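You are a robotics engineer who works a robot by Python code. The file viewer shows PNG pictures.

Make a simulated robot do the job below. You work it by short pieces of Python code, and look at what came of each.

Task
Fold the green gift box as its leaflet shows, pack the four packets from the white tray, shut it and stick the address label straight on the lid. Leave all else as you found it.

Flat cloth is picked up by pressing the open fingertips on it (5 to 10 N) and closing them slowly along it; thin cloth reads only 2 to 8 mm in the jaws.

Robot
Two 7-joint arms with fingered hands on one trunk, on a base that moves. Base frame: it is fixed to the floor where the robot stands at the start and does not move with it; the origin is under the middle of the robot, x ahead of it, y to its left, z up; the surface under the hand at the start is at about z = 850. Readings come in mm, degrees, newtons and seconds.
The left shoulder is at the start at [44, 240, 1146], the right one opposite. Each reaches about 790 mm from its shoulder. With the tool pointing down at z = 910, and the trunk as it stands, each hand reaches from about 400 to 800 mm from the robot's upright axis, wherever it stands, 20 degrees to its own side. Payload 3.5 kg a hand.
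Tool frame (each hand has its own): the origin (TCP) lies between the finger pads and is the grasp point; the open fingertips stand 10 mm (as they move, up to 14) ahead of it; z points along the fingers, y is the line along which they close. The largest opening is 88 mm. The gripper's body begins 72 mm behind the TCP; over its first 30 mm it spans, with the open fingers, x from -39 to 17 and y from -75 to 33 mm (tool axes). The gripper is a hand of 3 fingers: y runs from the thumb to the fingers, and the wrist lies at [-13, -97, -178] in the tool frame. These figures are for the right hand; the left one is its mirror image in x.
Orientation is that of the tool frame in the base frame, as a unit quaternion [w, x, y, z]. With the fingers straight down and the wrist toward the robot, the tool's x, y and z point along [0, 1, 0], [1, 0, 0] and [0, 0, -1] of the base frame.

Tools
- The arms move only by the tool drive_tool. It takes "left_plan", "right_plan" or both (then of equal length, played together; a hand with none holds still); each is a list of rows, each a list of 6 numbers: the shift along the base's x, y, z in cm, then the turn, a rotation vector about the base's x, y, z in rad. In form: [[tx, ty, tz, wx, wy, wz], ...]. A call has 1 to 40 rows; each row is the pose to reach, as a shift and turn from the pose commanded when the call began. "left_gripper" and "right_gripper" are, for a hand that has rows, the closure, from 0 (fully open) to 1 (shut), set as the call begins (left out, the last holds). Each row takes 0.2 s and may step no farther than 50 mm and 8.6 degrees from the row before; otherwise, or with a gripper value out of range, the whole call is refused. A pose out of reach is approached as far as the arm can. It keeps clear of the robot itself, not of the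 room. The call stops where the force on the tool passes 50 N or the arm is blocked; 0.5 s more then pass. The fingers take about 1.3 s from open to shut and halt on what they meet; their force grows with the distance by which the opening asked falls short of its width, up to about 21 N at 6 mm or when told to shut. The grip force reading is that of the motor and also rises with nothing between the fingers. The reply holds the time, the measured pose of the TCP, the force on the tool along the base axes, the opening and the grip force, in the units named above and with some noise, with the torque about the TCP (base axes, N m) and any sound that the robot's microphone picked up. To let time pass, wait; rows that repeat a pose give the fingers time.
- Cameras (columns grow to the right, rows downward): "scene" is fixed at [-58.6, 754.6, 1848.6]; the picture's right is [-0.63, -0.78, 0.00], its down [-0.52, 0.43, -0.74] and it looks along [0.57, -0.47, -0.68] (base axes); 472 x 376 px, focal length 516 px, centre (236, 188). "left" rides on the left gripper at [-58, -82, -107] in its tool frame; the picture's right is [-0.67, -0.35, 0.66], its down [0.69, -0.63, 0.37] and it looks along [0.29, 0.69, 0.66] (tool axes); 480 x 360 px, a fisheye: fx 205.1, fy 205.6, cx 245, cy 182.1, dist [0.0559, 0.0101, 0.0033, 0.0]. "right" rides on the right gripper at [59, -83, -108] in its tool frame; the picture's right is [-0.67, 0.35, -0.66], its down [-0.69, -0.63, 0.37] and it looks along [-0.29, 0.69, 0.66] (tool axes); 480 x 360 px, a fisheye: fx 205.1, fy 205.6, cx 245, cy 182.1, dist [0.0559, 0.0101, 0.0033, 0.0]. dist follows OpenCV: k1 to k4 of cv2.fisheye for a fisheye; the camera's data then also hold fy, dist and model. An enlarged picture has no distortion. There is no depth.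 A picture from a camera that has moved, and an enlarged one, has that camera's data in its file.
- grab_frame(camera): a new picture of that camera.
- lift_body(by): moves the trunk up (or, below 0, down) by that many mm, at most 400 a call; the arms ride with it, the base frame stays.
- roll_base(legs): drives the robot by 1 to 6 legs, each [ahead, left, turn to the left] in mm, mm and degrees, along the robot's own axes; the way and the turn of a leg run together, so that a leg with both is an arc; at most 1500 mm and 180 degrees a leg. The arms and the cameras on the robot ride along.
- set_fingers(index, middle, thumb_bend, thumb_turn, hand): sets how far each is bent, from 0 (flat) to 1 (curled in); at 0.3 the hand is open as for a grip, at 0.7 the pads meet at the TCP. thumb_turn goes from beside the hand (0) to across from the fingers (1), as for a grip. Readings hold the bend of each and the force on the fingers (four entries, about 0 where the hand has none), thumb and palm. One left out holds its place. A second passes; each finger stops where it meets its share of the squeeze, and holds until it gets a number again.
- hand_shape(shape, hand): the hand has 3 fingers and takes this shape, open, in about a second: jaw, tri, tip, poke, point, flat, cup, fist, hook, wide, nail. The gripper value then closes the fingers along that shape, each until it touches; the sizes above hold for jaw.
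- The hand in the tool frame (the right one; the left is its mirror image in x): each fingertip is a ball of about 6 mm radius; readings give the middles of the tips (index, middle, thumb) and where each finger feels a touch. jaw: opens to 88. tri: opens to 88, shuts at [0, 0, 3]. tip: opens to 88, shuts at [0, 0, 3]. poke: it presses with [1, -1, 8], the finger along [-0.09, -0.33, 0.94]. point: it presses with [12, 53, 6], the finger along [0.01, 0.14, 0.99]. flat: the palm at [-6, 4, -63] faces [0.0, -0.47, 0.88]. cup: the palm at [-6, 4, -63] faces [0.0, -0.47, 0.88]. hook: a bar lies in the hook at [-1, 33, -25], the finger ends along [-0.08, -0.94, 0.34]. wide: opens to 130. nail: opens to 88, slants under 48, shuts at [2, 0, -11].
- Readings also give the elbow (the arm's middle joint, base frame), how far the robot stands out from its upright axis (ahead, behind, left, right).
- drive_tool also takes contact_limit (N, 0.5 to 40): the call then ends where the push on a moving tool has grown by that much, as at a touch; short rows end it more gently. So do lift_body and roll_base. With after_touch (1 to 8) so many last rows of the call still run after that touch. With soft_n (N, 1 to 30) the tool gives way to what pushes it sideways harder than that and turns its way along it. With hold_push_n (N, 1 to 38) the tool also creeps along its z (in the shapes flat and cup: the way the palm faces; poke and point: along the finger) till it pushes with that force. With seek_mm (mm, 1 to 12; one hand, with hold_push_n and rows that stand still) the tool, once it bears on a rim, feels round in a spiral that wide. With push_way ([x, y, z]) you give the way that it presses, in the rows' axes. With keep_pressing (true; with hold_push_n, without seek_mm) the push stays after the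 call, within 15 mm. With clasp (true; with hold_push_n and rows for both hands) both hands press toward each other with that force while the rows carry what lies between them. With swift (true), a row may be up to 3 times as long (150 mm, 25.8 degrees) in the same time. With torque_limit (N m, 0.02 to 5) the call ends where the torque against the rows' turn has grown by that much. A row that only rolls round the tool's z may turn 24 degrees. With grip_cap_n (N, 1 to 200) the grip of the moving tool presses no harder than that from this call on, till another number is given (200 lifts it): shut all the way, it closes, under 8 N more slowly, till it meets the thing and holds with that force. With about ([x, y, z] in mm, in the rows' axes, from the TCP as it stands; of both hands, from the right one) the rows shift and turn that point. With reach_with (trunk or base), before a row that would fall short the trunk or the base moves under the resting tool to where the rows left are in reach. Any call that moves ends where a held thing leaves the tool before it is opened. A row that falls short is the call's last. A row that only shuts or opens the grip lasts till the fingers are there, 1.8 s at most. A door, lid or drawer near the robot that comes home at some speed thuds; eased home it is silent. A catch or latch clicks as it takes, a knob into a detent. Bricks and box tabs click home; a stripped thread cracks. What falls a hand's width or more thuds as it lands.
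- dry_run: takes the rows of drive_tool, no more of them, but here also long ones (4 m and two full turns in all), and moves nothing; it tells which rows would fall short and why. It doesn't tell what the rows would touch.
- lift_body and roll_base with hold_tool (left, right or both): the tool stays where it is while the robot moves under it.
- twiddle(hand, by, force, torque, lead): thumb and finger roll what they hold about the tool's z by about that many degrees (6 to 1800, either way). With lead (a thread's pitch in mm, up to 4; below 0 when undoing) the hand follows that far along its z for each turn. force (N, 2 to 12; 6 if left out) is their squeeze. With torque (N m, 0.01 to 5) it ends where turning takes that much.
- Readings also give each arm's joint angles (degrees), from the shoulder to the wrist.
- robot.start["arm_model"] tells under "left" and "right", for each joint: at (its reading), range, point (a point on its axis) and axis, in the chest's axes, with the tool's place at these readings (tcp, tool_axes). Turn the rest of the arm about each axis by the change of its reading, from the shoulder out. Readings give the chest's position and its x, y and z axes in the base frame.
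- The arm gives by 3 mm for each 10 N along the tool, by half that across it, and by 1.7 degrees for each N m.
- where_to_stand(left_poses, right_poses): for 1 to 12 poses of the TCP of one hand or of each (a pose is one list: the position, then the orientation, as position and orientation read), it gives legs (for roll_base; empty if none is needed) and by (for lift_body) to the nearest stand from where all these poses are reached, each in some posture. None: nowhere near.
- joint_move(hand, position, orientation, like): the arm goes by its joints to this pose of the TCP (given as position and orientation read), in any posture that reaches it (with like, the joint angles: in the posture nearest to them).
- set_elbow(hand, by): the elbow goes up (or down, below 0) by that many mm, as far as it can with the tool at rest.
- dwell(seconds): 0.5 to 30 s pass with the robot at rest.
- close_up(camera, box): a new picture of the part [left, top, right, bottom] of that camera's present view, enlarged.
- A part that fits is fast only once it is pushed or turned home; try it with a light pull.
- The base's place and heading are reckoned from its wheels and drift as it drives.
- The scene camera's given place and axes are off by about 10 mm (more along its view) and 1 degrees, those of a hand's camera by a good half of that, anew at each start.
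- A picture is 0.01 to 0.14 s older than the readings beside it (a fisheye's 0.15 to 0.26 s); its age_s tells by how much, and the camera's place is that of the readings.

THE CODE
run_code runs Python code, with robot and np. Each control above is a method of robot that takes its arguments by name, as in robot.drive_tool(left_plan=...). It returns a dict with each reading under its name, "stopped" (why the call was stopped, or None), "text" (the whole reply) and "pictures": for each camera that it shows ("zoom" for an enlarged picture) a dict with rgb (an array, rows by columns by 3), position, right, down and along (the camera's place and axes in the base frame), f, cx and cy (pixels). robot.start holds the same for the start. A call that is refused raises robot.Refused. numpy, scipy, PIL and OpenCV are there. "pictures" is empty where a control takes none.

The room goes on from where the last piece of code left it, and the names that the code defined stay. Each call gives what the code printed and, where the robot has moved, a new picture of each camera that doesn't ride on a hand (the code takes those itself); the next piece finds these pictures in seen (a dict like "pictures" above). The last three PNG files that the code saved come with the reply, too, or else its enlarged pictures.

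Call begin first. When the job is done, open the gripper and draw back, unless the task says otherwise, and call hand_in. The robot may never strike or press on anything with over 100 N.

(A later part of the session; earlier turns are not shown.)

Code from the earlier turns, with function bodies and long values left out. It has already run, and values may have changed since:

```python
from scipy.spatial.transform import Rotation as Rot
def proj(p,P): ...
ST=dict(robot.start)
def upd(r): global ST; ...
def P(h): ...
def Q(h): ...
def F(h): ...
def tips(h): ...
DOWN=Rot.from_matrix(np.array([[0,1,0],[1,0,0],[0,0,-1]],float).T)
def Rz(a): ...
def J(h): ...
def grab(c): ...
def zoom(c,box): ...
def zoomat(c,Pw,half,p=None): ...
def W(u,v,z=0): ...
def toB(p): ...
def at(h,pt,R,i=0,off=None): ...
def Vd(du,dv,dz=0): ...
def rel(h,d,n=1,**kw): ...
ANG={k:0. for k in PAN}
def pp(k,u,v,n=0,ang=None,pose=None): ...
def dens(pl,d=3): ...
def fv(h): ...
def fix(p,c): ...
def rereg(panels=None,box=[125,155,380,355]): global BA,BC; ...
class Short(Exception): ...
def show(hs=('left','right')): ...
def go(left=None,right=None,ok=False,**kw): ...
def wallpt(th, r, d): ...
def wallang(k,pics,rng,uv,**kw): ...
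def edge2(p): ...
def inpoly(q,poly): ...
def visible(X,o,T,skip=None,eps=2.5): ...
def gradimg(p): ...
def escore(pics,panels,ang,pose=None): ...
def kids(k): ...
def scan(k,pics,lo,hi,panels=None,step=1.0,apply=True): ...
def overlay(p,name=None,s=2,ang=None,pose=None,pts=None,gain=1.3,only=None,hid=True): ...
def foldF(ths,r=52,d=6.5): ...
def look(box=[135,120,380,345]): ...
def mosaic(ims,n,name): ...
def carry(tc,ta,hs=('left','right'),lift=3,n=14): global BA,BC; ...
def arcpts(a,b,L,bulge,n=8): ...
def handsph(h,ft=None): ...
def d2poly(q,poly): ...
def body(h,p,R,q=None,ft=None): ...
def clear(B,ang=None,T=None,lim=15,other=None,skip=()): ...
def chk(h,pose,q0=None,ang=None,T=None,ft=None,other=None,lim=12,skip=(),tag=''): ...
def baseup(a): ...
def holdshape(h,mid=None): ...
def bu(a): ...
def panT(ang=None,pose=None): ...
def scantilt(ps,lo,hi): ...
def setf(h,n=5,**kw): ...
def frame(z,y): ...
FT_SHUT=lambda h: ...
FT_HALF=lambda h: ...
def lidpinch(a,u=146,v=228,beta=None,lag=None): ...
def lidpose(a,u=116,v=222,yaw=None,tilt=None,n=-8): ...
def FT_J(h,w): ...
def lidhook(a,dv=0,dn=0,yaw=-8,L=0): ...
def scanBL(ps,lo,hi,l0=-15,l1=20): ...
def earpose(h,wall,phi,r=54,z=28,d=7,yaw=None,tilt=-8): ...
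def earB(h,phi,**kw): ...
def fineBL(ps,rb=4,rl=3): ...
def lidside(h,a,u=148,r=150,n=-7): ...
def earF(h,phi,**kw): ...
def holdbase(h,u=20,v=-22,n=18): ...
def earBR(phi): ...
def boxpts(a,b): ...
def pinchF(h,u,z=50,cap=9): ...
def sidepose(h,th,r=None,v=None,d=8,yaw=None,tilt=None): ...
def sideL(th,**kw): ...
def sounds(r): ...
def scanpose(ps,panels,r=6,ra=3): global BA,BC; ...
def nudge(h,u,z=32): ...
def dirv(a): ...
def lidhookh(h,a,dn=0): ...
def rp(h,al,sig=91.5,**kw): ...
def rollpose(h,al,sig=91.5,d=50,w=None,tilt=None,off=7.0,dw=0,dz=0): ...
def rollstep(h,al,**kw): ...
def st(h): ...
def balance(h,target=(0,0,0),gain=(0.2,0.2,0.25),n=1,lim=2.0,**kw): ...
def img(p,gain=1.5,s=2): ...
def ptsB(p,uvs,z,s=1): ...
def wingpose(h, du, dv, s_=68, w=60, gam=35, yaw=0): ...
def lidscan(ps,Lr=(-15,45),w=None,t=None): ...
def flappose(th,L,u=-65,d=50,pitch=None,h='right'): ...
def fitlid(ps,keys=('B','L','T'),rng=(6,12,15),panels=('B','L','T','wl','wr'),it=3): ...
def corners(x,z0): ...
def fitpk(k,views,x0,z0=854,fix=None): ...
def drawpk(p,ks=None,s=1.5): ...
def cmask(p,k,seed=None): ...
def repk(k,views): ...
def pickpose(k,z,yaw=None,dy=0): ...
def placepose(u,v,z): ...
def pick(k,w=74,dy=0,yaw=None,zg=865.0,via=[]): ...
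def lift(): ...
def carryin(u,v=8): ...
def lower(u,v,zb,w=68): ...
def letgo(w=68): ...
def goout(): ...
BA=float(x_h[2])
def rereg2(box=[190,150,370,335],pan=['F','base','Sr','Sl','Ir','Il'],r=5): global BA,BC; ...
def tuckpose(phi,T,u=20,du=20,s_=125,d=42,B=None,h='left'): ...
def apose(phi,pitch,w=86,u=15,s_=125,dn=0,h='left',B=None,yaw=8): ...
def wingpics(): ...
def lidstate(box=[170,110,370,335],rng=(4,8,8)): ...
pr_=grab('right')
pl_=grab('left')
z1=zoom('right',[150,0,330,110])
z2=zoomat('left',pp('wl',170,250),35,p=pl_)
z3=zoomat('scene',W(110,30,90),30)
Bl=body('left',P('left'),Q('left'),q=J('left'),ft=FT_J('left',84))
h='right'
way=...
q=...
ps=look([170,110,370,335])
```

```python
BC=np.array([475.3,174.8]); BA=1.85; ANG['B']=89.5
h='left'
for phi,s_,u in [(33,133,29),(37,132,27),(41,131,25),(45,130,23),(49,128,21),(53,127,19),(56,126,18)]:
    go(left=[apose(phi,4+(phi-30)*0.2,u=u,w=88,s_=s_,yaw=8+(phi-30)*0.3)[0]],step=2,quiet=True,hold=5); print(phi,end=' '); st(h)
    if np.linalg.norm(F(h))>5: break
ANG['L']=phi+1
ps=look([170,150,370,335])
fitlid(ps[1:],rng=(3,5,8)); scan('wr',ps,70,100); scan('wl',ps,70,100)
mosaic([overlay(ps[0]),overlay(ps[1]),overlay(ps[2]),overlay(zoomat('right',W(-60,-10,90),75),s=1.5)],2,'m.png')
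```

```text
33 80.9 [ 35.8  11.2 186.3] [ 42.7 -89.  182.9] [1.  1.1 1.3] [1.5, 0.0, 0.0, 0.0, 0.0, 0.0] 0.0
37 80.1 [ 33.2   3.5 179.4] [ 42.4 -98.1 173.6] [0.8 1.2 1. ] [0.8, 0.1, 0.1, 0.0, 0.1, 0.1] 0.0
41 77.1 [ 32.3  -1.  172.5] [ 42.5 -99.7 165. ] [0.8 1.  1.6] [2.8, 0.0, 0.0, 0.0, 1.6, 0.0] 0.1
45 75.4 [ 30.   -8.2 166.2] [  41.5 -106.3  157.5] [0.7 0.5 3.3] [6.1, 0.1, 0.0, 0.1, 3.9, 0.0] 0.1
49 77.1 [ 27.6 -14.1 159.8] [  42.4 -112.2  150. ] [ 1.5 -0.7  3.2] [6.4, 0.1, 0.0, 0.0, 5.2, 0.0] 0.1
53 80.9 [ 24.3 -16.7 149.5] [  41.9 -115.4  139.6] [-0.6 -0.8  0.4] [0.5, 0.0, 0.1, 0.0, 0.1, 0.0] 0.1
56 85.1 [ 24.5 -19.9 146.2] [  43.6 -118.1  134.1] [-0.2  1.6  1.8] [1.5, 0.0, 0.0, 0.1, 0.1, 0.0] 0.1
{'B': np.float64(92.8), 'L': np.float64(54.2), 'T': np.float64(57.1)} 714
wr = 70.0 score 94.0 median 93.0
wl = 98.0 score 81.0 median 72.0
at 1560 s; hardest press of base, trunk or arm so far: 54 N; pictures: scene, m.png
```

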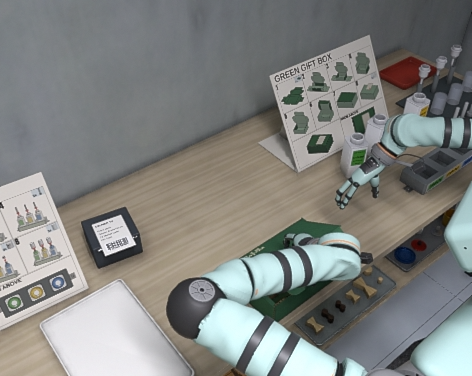

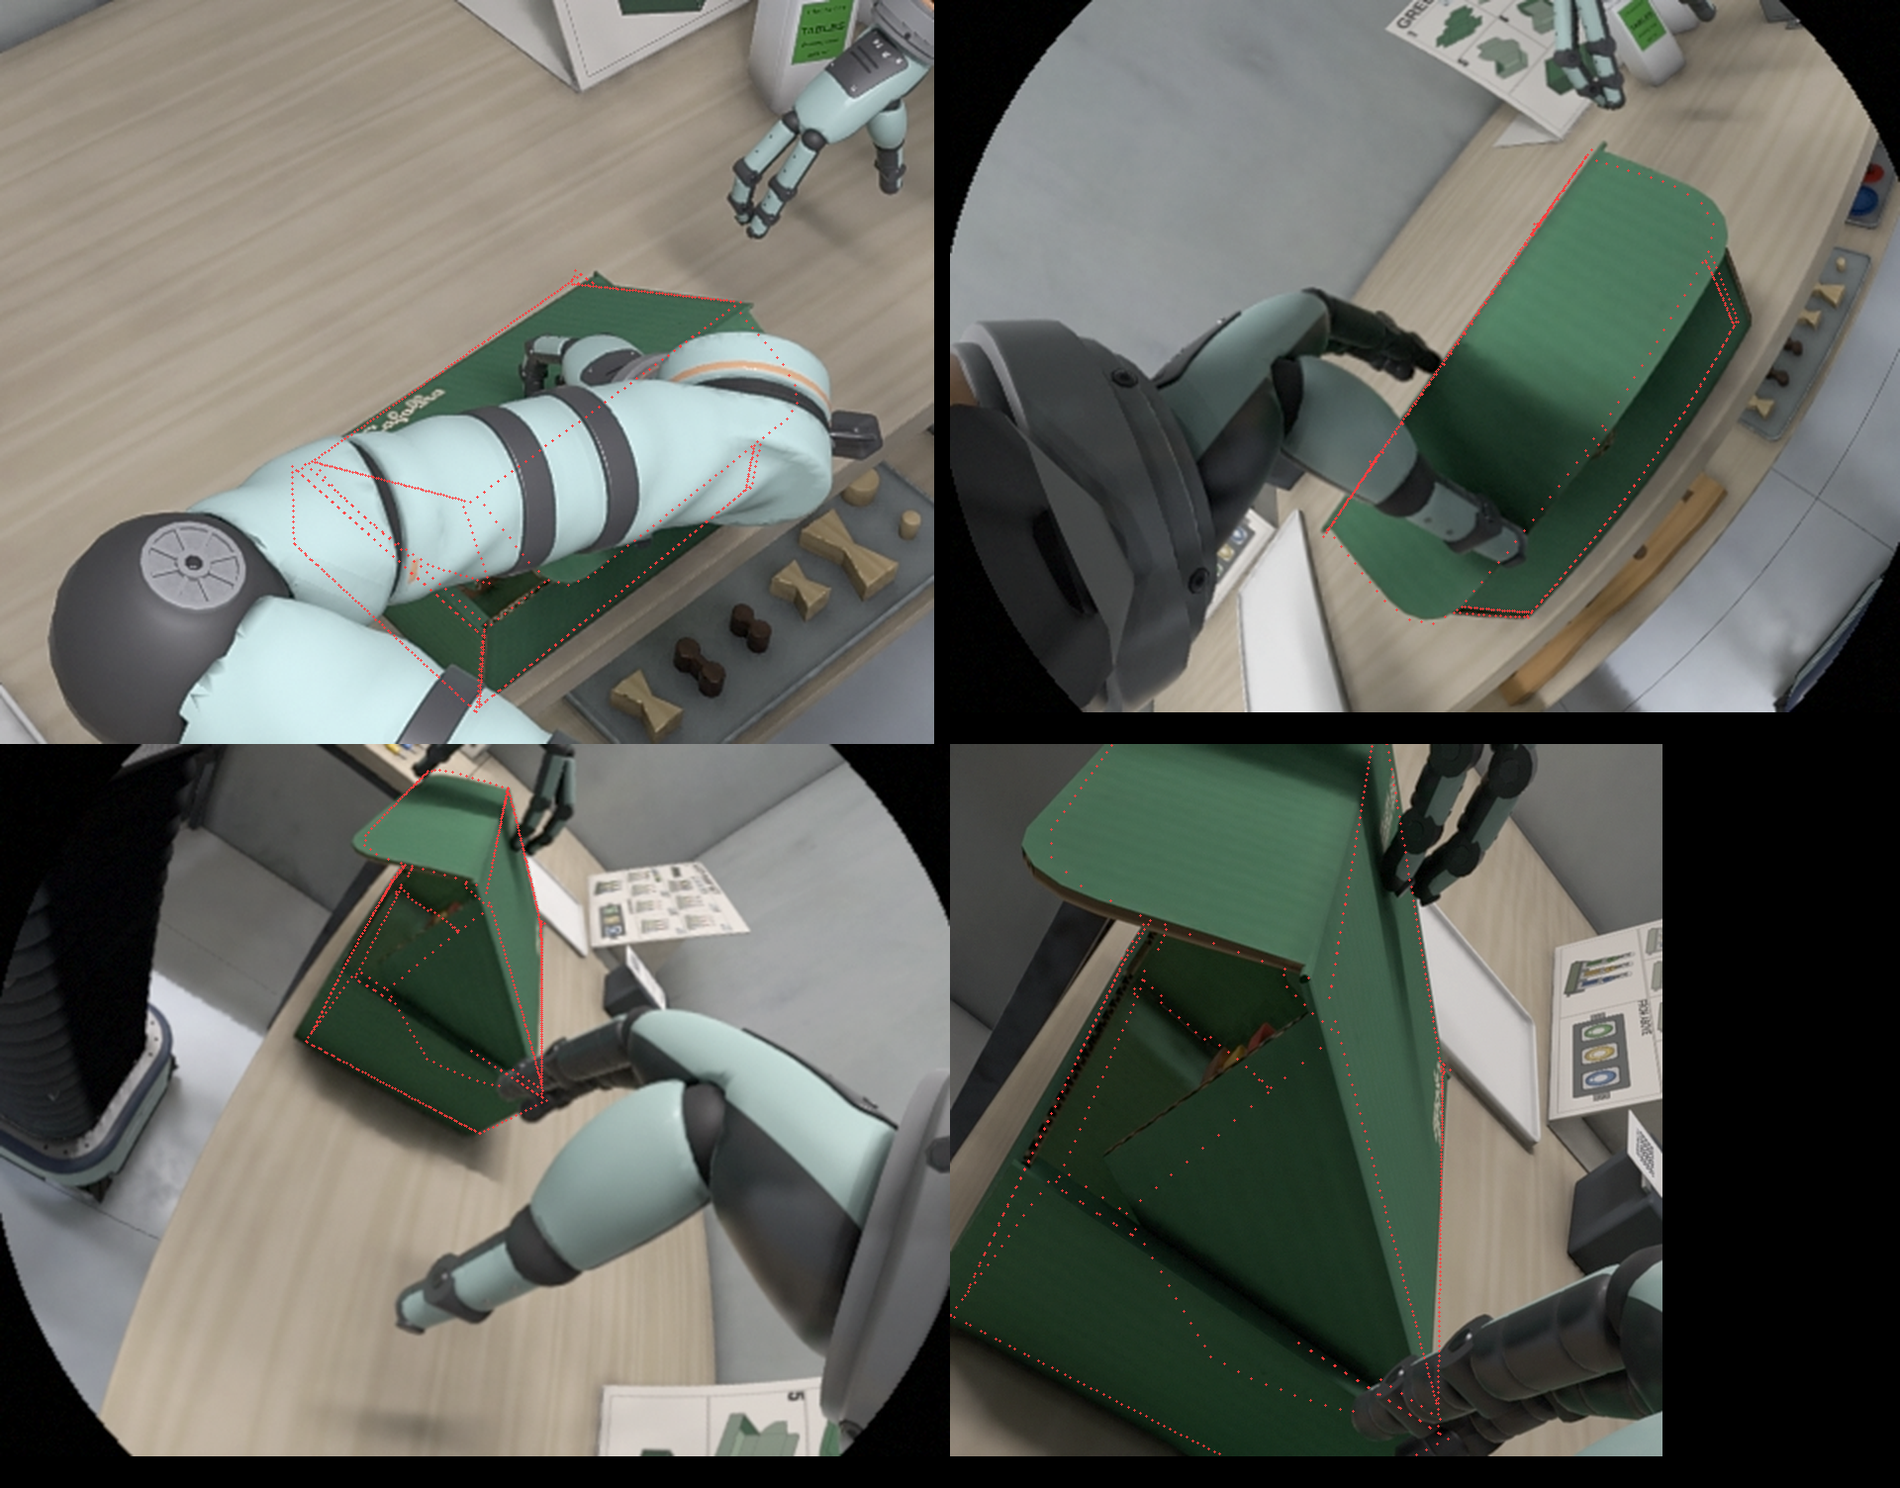

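```python
ANG.update(wl=87,wr=87,B=90,L=57,T=57)
for it in range(2):
    scanpose(ps,['F','base','Sr','Sl','L','T'],r=10 if it==0 else 4,ra=4 if it==0 else 2)
    fitlid(ps,rng=(3,5,8),it=2)
mosaic([overlay(ps[0]),overlay(ps[1]),overlay(ps[2]),overlay(zoomat('right',W(-60,-10,90),75),s=1.5)],2,'m.png')
print([toB(t).round(1) for t in tips('left')])
```

```text
pose [469.68 169.8   -0.4 ]
{'B': np.float64(90.5), 'L': np.float64(56.2), 'T': np.float64(61.0)} 1219
pose [469.43 169.8   -0.27]
{'B': np.float64(90.5), 'L': np.float64(56.2), 'T': np.float64(61.0)} 1214
[array([ 17.5, -28.2, 145.5]), array([ 28.7, -14.9, 146.2]), array([  44.1, -113.7,  134.1])]
at 1560 s; hardest press of base, trunk or arm so far: 54 N; pictures: m.png
```

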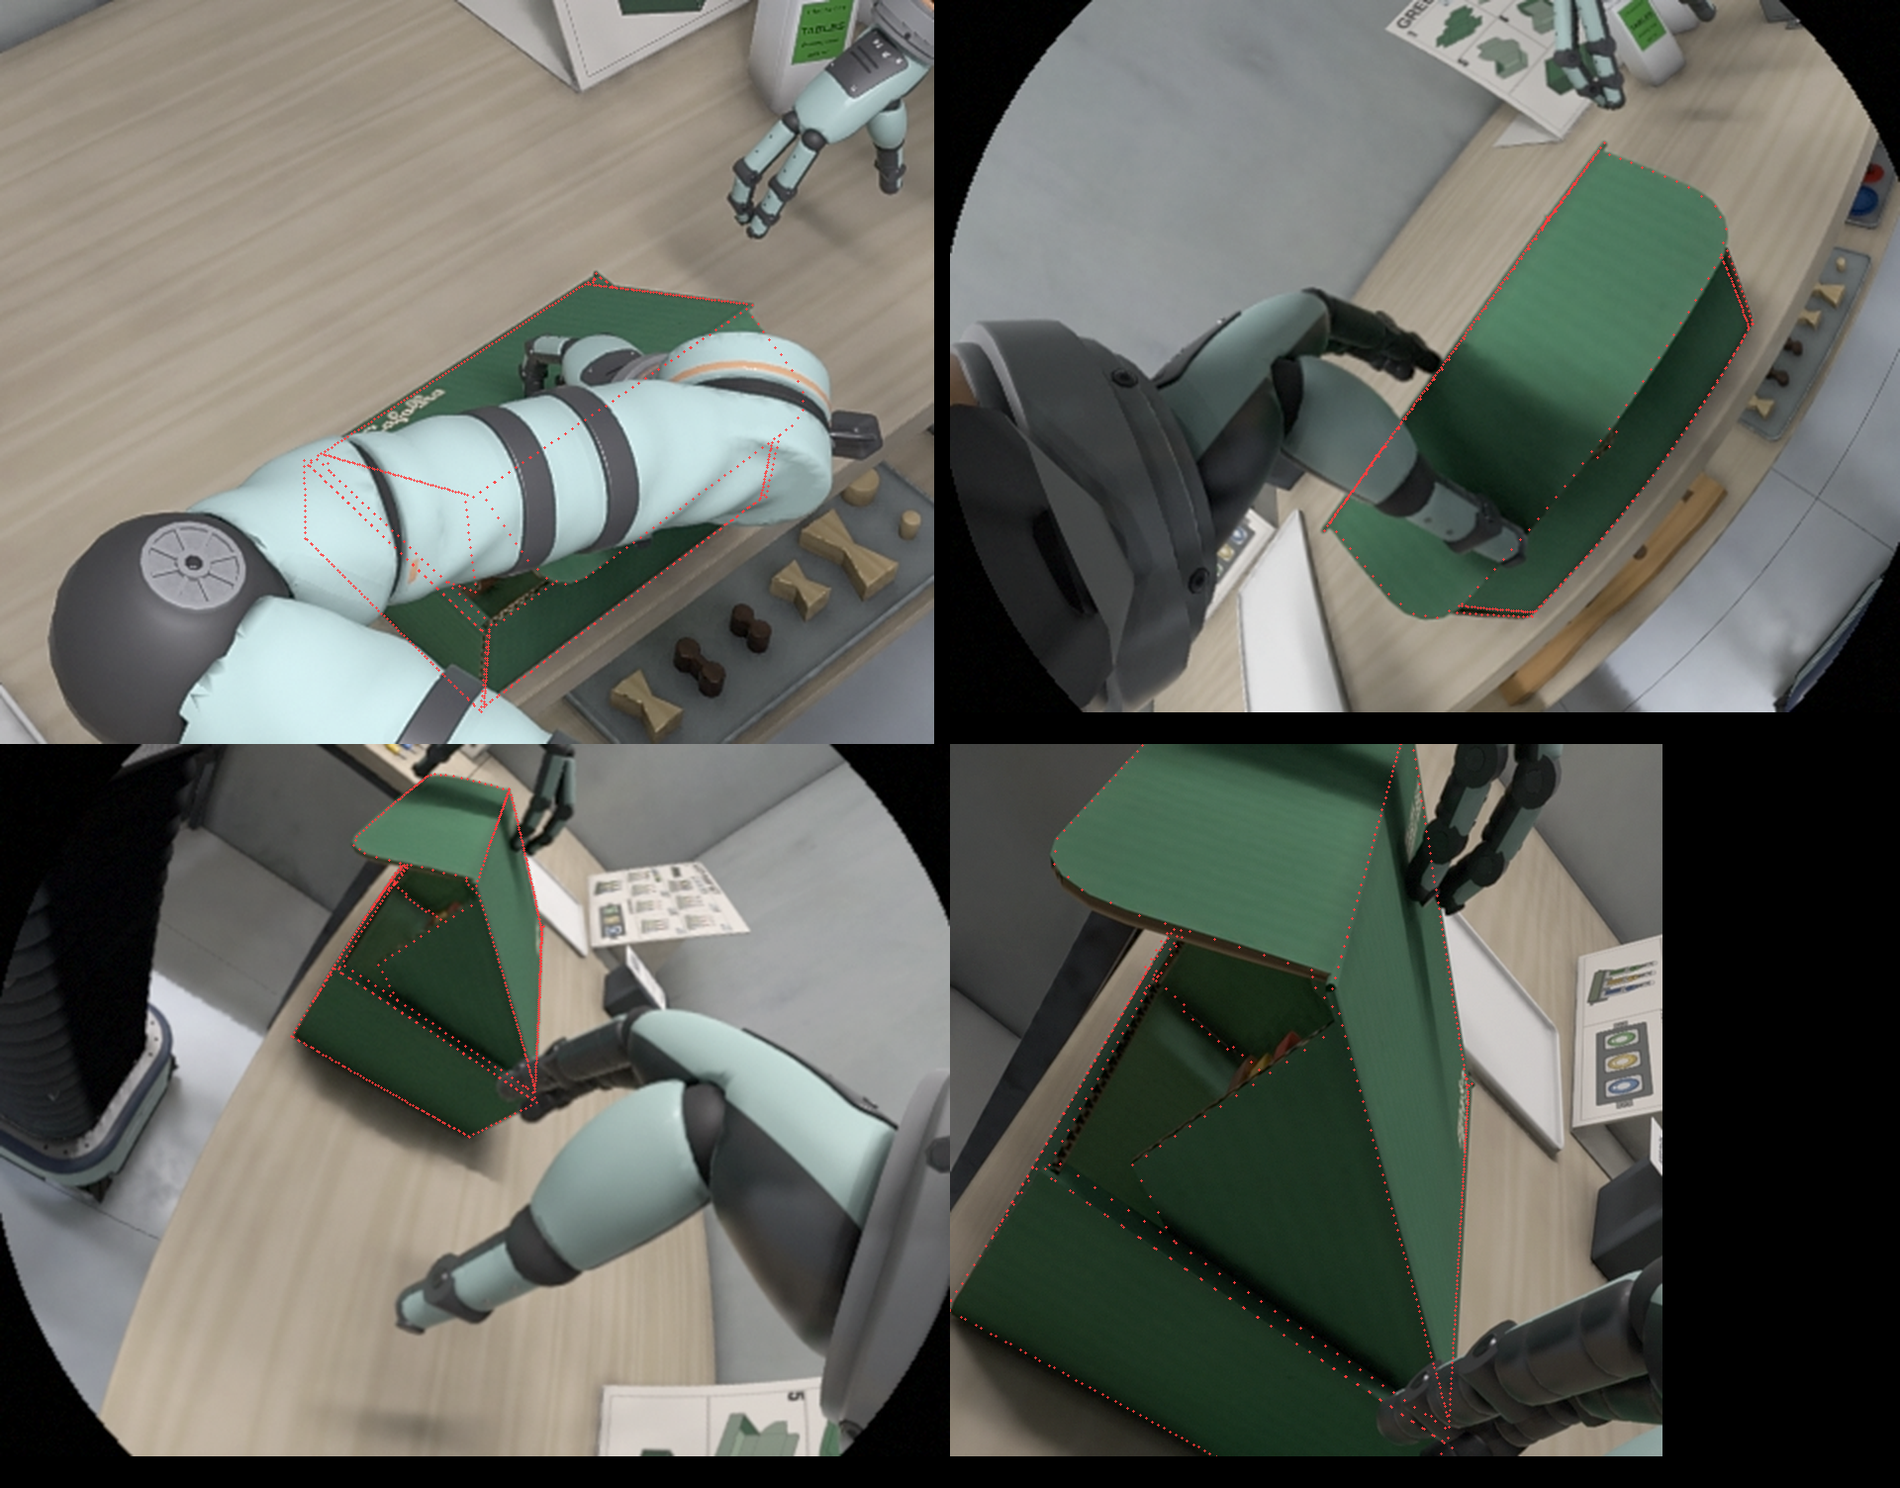

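```python
h='right'
Bl=body('left',P('left'),Q('left'),q=J('left'),ft=FT_J('left',84))
Rb=Rot.from_rotvec(Vd(-1,0,0)*np.radians(-4))*Rz(BA+87)*DOWN
bk=lambda v,z,u=48: at(h,W(u,v,z),Rb,off=[5,48,3])
way=[(W(-200,70,130),Rz(BA+85)*DOWN),bk(103,125,-40),bk(103,125),bk(100,54),bk(88,54)]
q=J(h)
for po in way: q,B=chk(h,po,q,ft=FT_J(h,82),other=Bl,lim=15)
print([toB(way[-1][0]+Rb.apply(t)).round(1) for t in FT_J('right',82)])
```

```text
right [84, 62, -66, 75, 146, -83, -35] e0 elb [282, -250, 1154] 
 right [92, 40, -69, 54, 147, -88, -32] e0 elb [337, -144, 1150] 
 right [96, 27, -71, 45, 144, -85, -29] e0 elb [348, -76, 1151] 
 right [89, 25, -72, 45, 140, -78, -35] e0 elb [346, -76, 1113] 
 right [89, 28, -72, 52, 138, -75, -33] e0 elb [345, -92, 1114] index/B:5 indextip/B:5 thumb/B:5 thumbtip/B:5 index/L:6 thumb/L:6 indextip/L:14 thumbtip/L:14
[array([47. , 87.9, 54. ]), array([ 46.3, 101.9,  53. ]), array([-47.1,  88.1,  55. ])]
at 1560 s; hardest press of base, trunk or arm so far: 54 N; pictures: none, as the robot has not moved
```

```python
h='right'
go(right=way[:3],step=20,quiet=True); go(right=way[3:],step=10,quiet=True,hold=1)
print([toB(t).round(1) for t in tips(h)])
for k in range(6):
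    r=rel(h,Vd(0,-1.5,0),2); upd(robot.dwell(seconds=0.5))
    print([toB(t).round(1) for t in tips(h)],ST['right_finger forces'],ST['right_mean force'])
    if max(ST['right_finger forces'])>0.45: break
ps=look([170,150,370,335])
scanpose(ps,['F','base','Sr','Sl','L','T'],r=3,ra=1.5); fitlid(ps,rng=(2,3,5),it=2)
mosaic([overlay(ps[0]),overlay(ps[1]),overlay(ps[2])],2,'m.png')
```

```text
[array([47.9, 88.2, 52.6]), array([ 47.1, 101.8,  52.2]), array([-47.9,  87.9,  54.7])]
[array([48.8, 86.1, 54.3]), array([48. , 99.7, 53.9]), array([-47. ,  85.8,  56.4])] [0.1, 0.0, 0.1, 0.1, 0.0, 0.0] [0.13, -0.18, 0.08]
[array([47.9, 86.6, 54. ]), array([ 47.1, 100.2,  53.6]), array([-47.9,  86.3,  56.1])] [0.0, 0.0, 0.0, 0.1, 0.1, 0.0] [-0.07, -0.35, 0.24]
[array([46.6, 83. , 54.3]), array([45.8, 96.6, 53.9]), array([-49.2,  82.8,  56.4])] [0.1, 0.1, 0.1, 0.0, 0.0, 0.0] [-0.18, -0.05, -0.08]
[array([49. , 82.9, 54. ]), array([48.2, 96.5, 53.6]), array([-46.8,  82.8,  55.9])] [0.0, 0.0, 0.0, 0.1, 0.4, 0.0] [0.12, -0.21, -0.19]
[array([48.4, 80.3, 54.7]), array([47.6, 93.9, 54.3]), array([-49.7,  80.5,  56. ])] [0.0, 0.0, 0.1, 0.0, 0.9, 0.0] [0.49, 0.11, 0.4]
pose [467.36 168.68  -0.65]
{'B': np.float64(90.2), 'L': np.float64(56.7), 'T': np.float64(61.8)} 939
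at 1574 s; hardest press of base, trunk or arm so far: 54 N; pictures: scene, m.png
```

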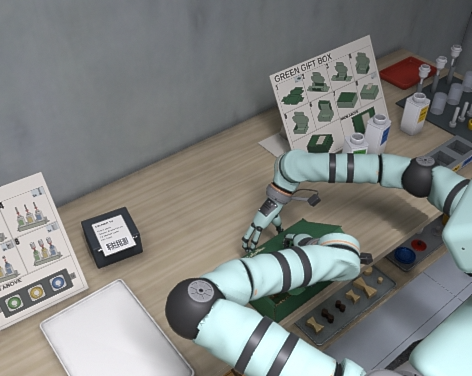

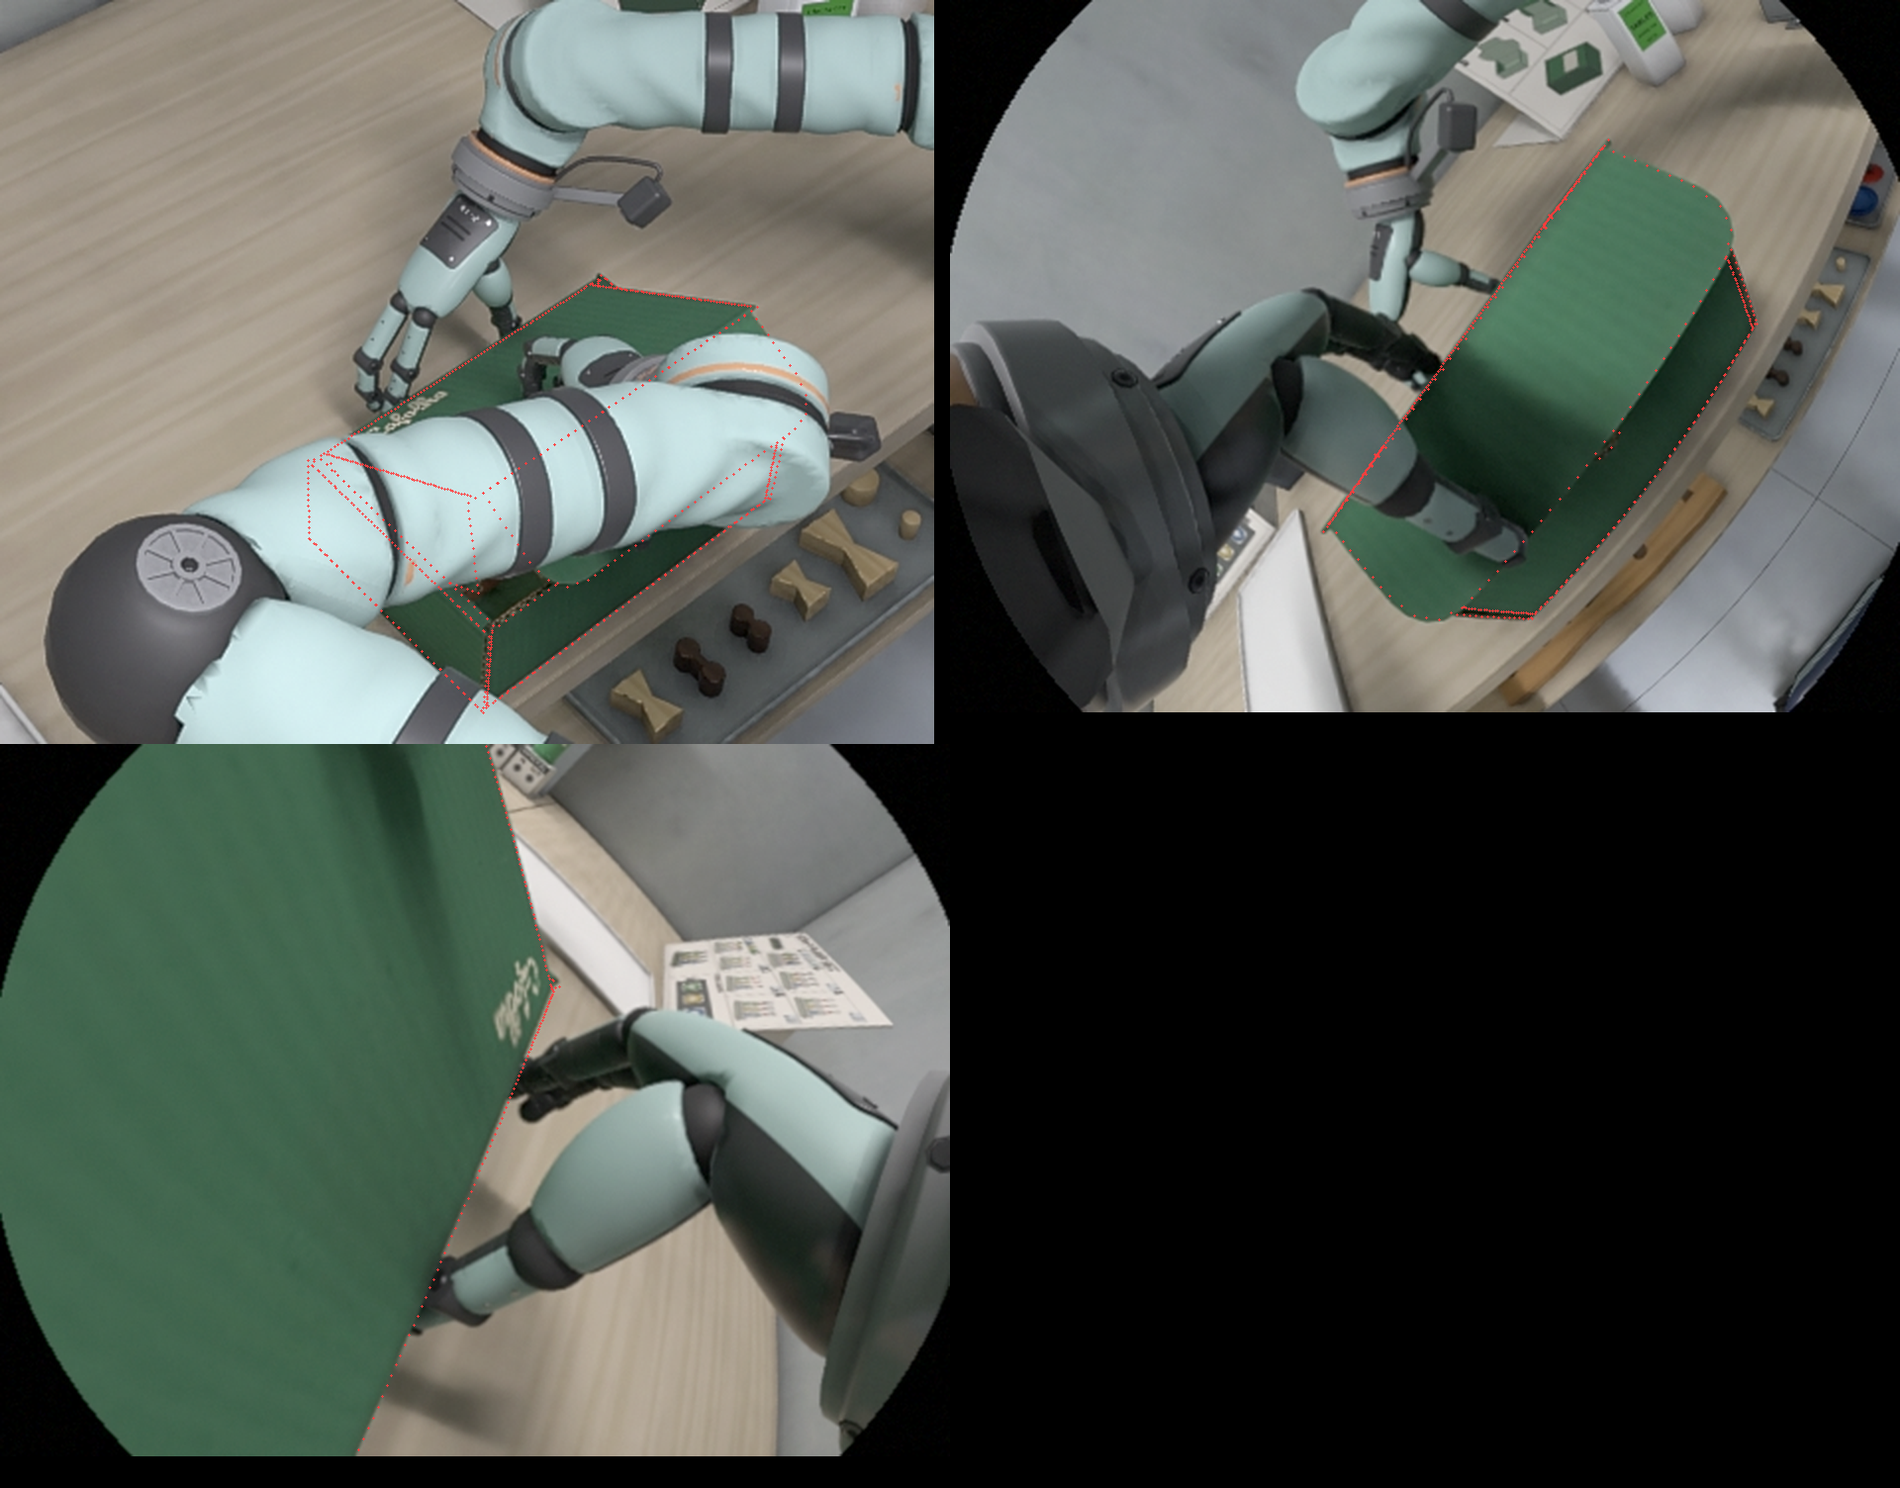

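```python
def tuckpose(phi,T,u=16,du=20,s_=125,d=42,B=None,h='left',gap=0,gf=0):
    B=ANG['B'] if B is None else B; s=1 if h=='left' else -1
    an=dict(ANG,B=B,L=phi+90-B,T=T,wl=88,wr=88)
    f=pp('L',u,148.2+s_,-7-gf,an); t=pp('T',u+s*du,297.7+d,-7-gap,an); y=f-t; w=np.linalg.norm(y)-12
    R=frame([0,0,-1],y); y=y/np.linalg.norm(y); z=np.array([0,0,-1.]); z-=y*(z@y); R=frame(z,y); pitch=np.degrees(np.arcsin(y[2]))
    return at(h,f,R,off=[2*s,w/2+6,3]),an,w,pitch
def tstep(*a,hold=1,step=4,**kw):
    po,an,w,pi_=tuckpose(*a,**kw)
    go(left=[po],left_gripper=float(np.clip(1-w/88,0,1)),step=step,astep=4,hold=hold,quiet=True)
    print(a,'w%.0f p%.0f'%(w,pi_),ST['left_grip_width'],[toB(t).round(1).tolist() for t in tips('left')],fv('left').round(1),ST['left_finger forces'],'R',ST['right_finger forces'])
    return an
po,an,w,pi_=tuckpose(57,62,d=42); print(po[1].apply([0,0,1]),po[1].apply([0,1,0]),w,pi_)
print([toB(t).round(1).tolist() for t in tips('left')])
for d,gap,du in [(64,6,24),(59,5,23),(54,4,22),(49,3,21),(44,2,20)]:
    an=tstep(57,62,d=d,gap=gap,du=du,u=18)
ps=look([170,150,370,335]); fitlid(ps,rng=(2,4,6),it=2)
mosaic([overlay(ps[0]),overlay(ps[1],pts=tips('left'))],2,'m.png')
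```

```text
[ 0.09 -0.03 -1.  ] [ 0.95 -0.31  0.1 ] 55.856012791881625 5.723133727492424
[[18.9, -24.9, 144.2], [30.6, -13.5, 144.6], [45.4, -112.4, 132.7]]
(57, 62) w79 p8 80.7 [[11.0, -26.6, 144.0], [24.2, -23.7, 143.8], [40.4, -114.7, 133.8]] [-0.5  0.9  1.1] [0.6, 0.0, 0.0, 0.0, 0.1, 0.0] R [0.0, 0.1, 0.0, 0.0, 0.0, 0.0]
(57, 62) w74 p7 76.1 [[10.4, -29.9, 144.9], [24.0, -25.0, 145.2], [37.8, -103.8, 135.3]] [-1.3  1.1  1.3] [1.5, 0.1, 0.0, 0.1, 0.4, 0.0] R [0.0, 0.0, 0.0, 0.1, 0.0, 0.0]
(57, 62) w69 p6 74.8 [[11.6, -28.5, 142.4], [24.2, -22.1, 145.9], [36.6, -98.0, 135.6]] [-0.6 -0.6  2.5] [1.1, 0.0, 0.1, 0.0, 0.6, 0.0] R [0.0, 0.1, 0.1, 0.0, 0.0, 0.0]
(57, 62) w63 p6 73.9 [[11.3, -27.5, 141.1], [24.3, -20.7, 143.7], [35.7, -97.0, 136.3]] [0.1 0.1 1.7] [1.4, 0.0, 0.0, 0.0, 0.7, 0.0] R [0.0, 0.0, 0.1, 0.1, 0.0, 0.0]
(57, 62) w58 p5 73.1 [[12.1, -26.3, 142.8], [24.0, -18.1, 144.5], [36.2, -94.2, 137.4]] [ 0.4 -0.7  0.6] [0.4, 0.0, 0.0, 0.1, 0.8, 0.0] R [0.0, 0.0, 0.1, 0.0, 0.1, 0.0]
{'B': np.float64(92.9), 'L': np.float64(54.0), 'T': np.float64(60.8)} 688
at 1579 s; hardest press of base, trunk or arm so far: 54 N; pictures: scene, m.png
```

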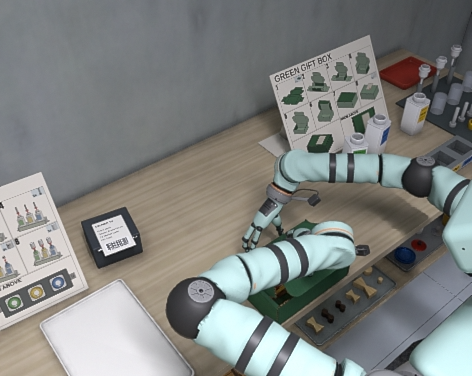

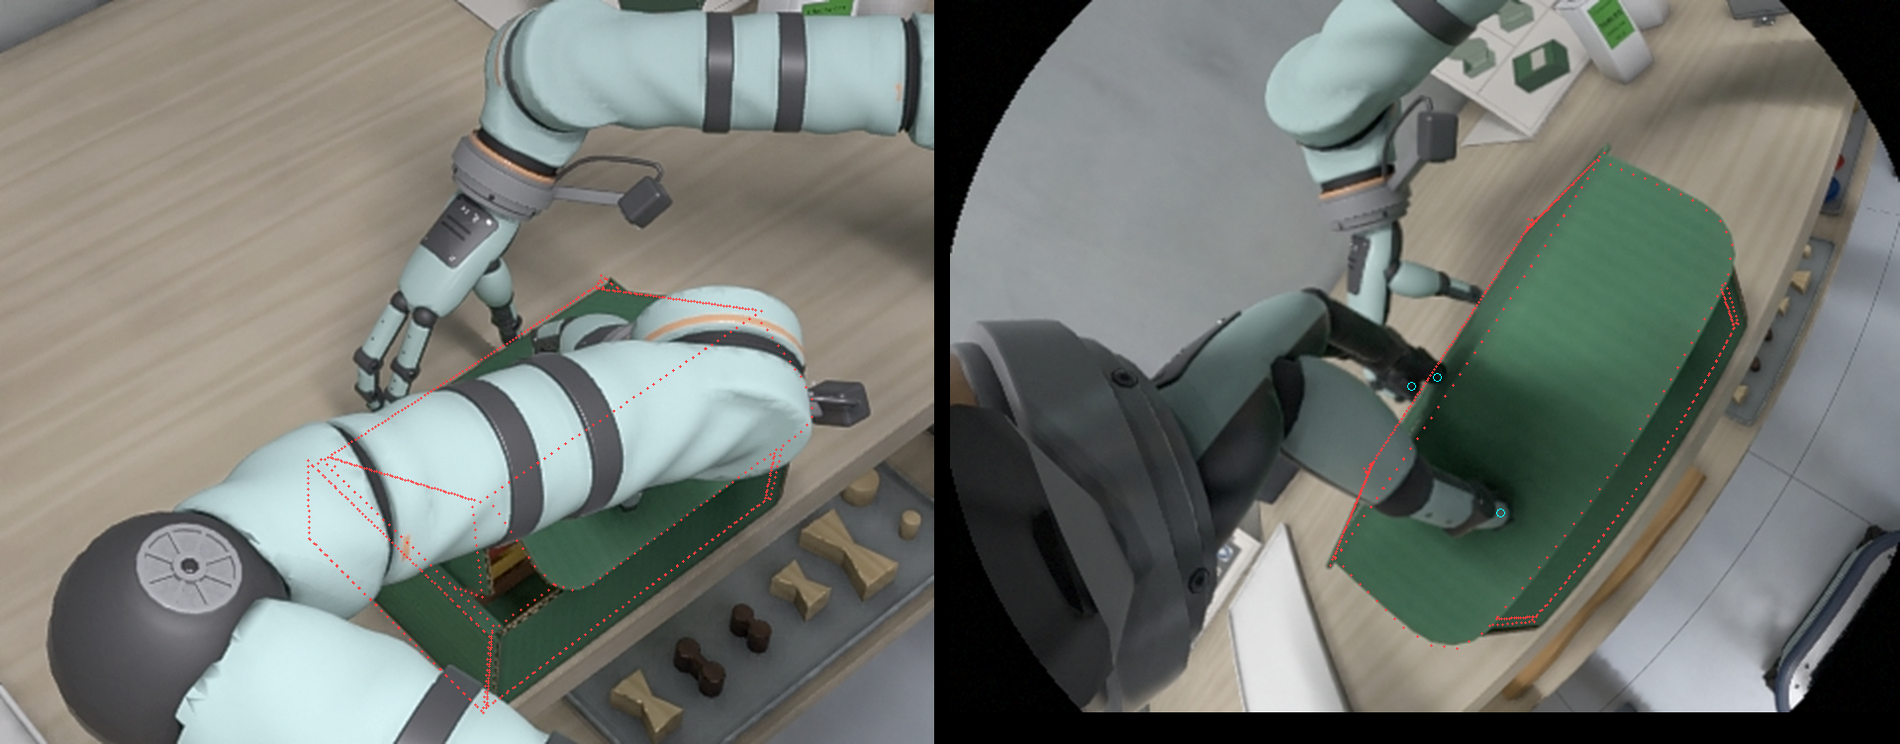

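```python
ANG['B']=90
BCk=BC.copy(); BAk=BA
for T in (68,75,82,88,93):
    an=tstep(57,T,d=42,u=18,hold=1)
ps=look([170,150,370,335]); ANG.update(L=57,T=93)
scanpose(ps,['F','base','Sr','Sl','L','T'],r=5,ra=2); fitlid(ps,rng=(2,4,9),it=2)
print('tip',toB(pp('T',0,364.3)).round(1),[toB(t).round(1).tolist() for t in tips('left')])
mosaic([overlay(ps[0]),overlay(ps[1],pts=tips('left'))],2,'m.png')
```

```text
(57, 68) w55 p9 69.9 [[9.3, -23.5, 143.7], [22.5, -15.5, 144.7], [35.8, -89.0, 134.2]] [ 0.2 -1.5  0.1] [0.0, 0.0, 0.0, 0.1, 1.6, 0.0] R [0.1, 0.0, 0.0, 0.1, 0.0, 0.0]
(57, 75) w53 p14 58.5 [[11.6, -28.3, 143.1], [24.6, -24.1, 143.4], [35.5, -86.8, 130.0]] [ 0.3 -1.3  1.2] [0.5, 0.1, 0.0, 0.0, 2.0, 0.1] R [0.0, 0.0, 0.0, 0.1, 0.0, 0.1]
(57, 82) w52 p18 48.3 [[12.9, -24.5, 144.5], [26.7, -24.1, 145.0], [35.6, -78.4, 127.3]] [ 0.9 -0.   1.7] [1.4, 0.3, 0.0, 0.0, 2.5, 0.0] R [0.3, 0.1, 0.1, 0.1, 0.1, 0.0]
(57, 88) w50 p22 50.6 [[10.4, -27.1, 144.6], [24.0, -22.7, 145.0], [34.2, -80.9, 122.7]] [ 0.6 -1.9  1.1] [0.0, 0.1, 0.0, 0.0, 2.3, 0.0] R [0.3, 0.0, 0.1, 0.0, 0.1, 0.0]
(57, 93) w49 p25 50.6 [[10.3, -26.7, 142.1], [23.6, -21.9, 142.9], [35.0, -78.6, 116.8]] [ 0.3 -2.5  1.2] [0.1, 0.0, 0.0, 0.1, 3.2, 0.0] R [0.9, 0.0, 0.1, 0.0, 0.3, 0.1]
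pose [467.68 166.18  -1.52]
{'B': np.float64(89.3), 'L': np.float64(59.0), 'T': np.float64(87.0)} 752
tip [ -0.  -87.9  94.9] [[12.5, -27.1, 141.9], [25.9, -22.5, 142.8], [37.4, -79.0, 118.1]]
at 1585 s; hardest press of base, trunk or arm so far: 54 N; pictures: scene, m.png
```

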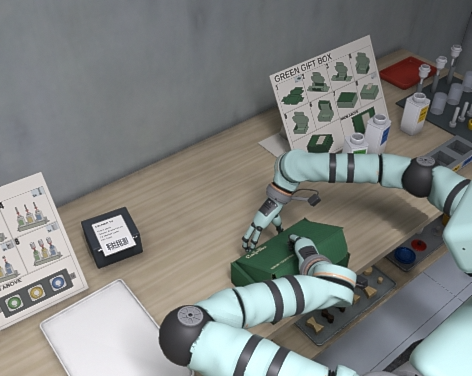

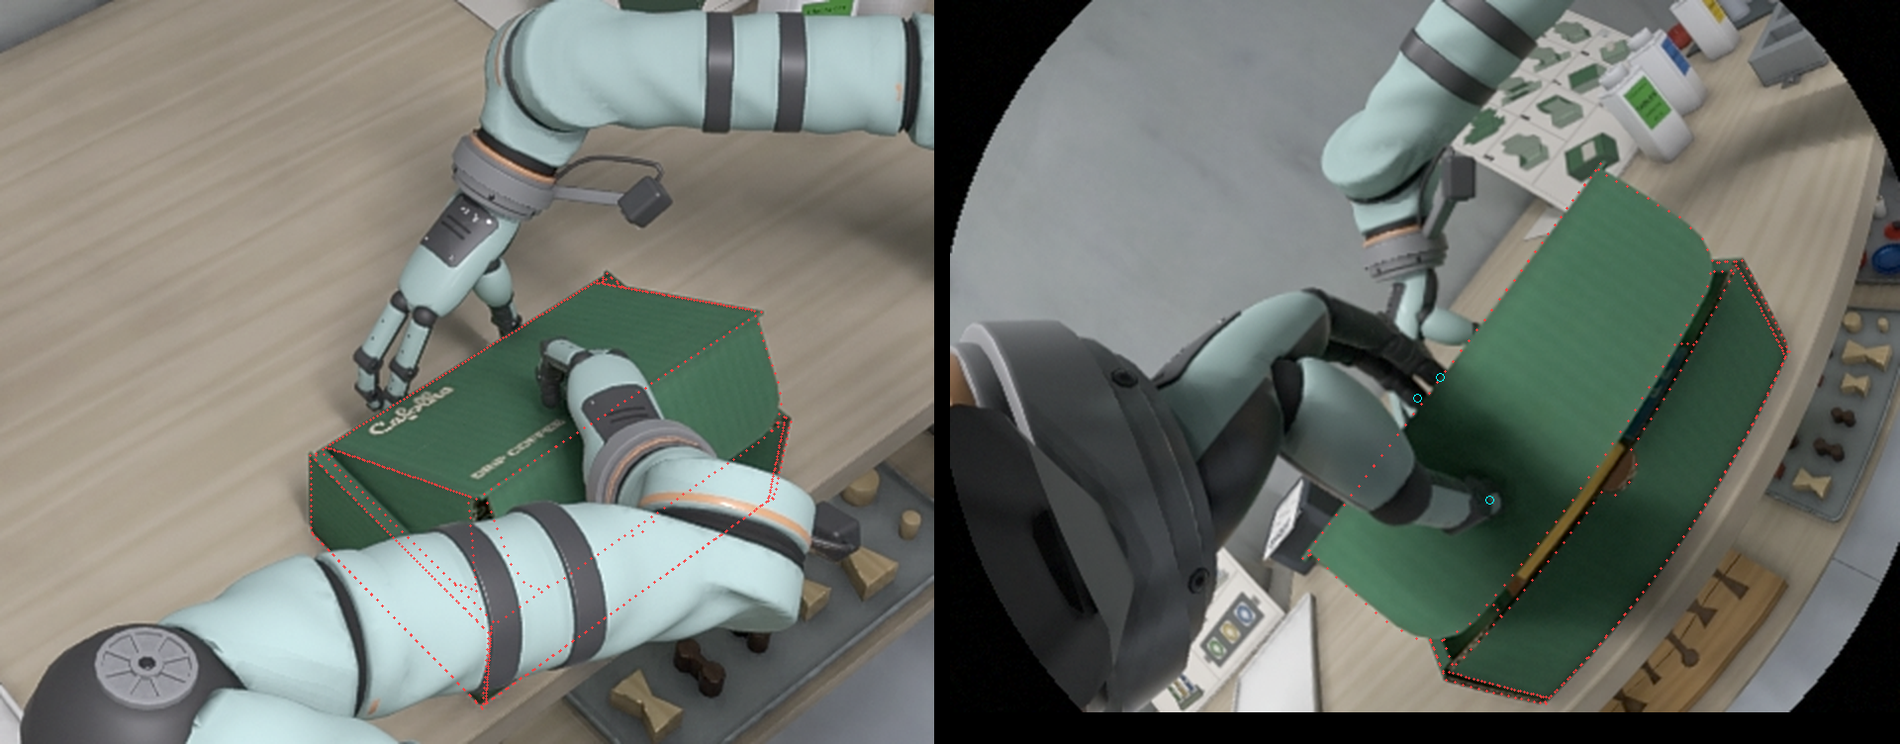

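```python
for phi,T in [(58,100),(58,107),(59,113)]:
    an=tstep(phi,T,d=42,u=18,hold=1)
upd(robot.dwell(seconds=0.5)); pl_=grab('left'); zs=zoom('scene',[170,150,370,335]); ps=[zs,pl_]
ANG.update(L=60,T=107,B=89)
scan('T',[pl_],95,120,panels=['T']); scan('L',ps,55,66,panels=['L']); scan('T',[pl_],95,120,panels=['T'])
print('tip',toB(pp('T',0,364.3)).round(1))
mosaic([overlay(ps[0]),overlay(ps[1],pts=tips('left'))],2,'m.png')
```

```text
(58, 100) w47 p30 46.7 [[10.7, -27.2, 144.3], [25.2, -23.2, 144.0], [36.6, -74.2, 114.7]] [-1.3 -2.5  0.9] [0.0, 0.0, 0.0, 0.0, 2.7, 0.1] R [2.5, 0.0, 0.1, 0.1, 0.0, 0.0]
(58, 107) w44 p34 45.0 [[13.3, -29.4, 143.2], [26.5, -23.9, 143.4], [36.7, -71.4, 110.8]] [ 1.  -2.7  1.5] [0.0, 0.0, 0.1, 0.1, 3.0, 0.1] R [2.4, 0.0, 0.1, 0.0, 0.1, 0.1]
(59, 113) w42 p39 43.5 [[11.1, -29.2, 142.9], [23.4, -23.2, 142.7], [34.8, -65.0, 107.5]] [ 1.4 -3.2  2.2] [0.0, 0.0, 0.1, 0.0, 3.8, 0.0] R [2.8, 0.1, 0.0, 0.0, 0.2, 0.0]
T = 106.0 score 135.0 median 105.0
L = 60.0 score 182.0 median 142.0
T = 106.0 score 135.0 median 105.0
tip [ -0.  -67.8  83.8]
at 1588 s; hardest press of base, trunk or arm so far: 54 N; pictures: scene, m.png
```

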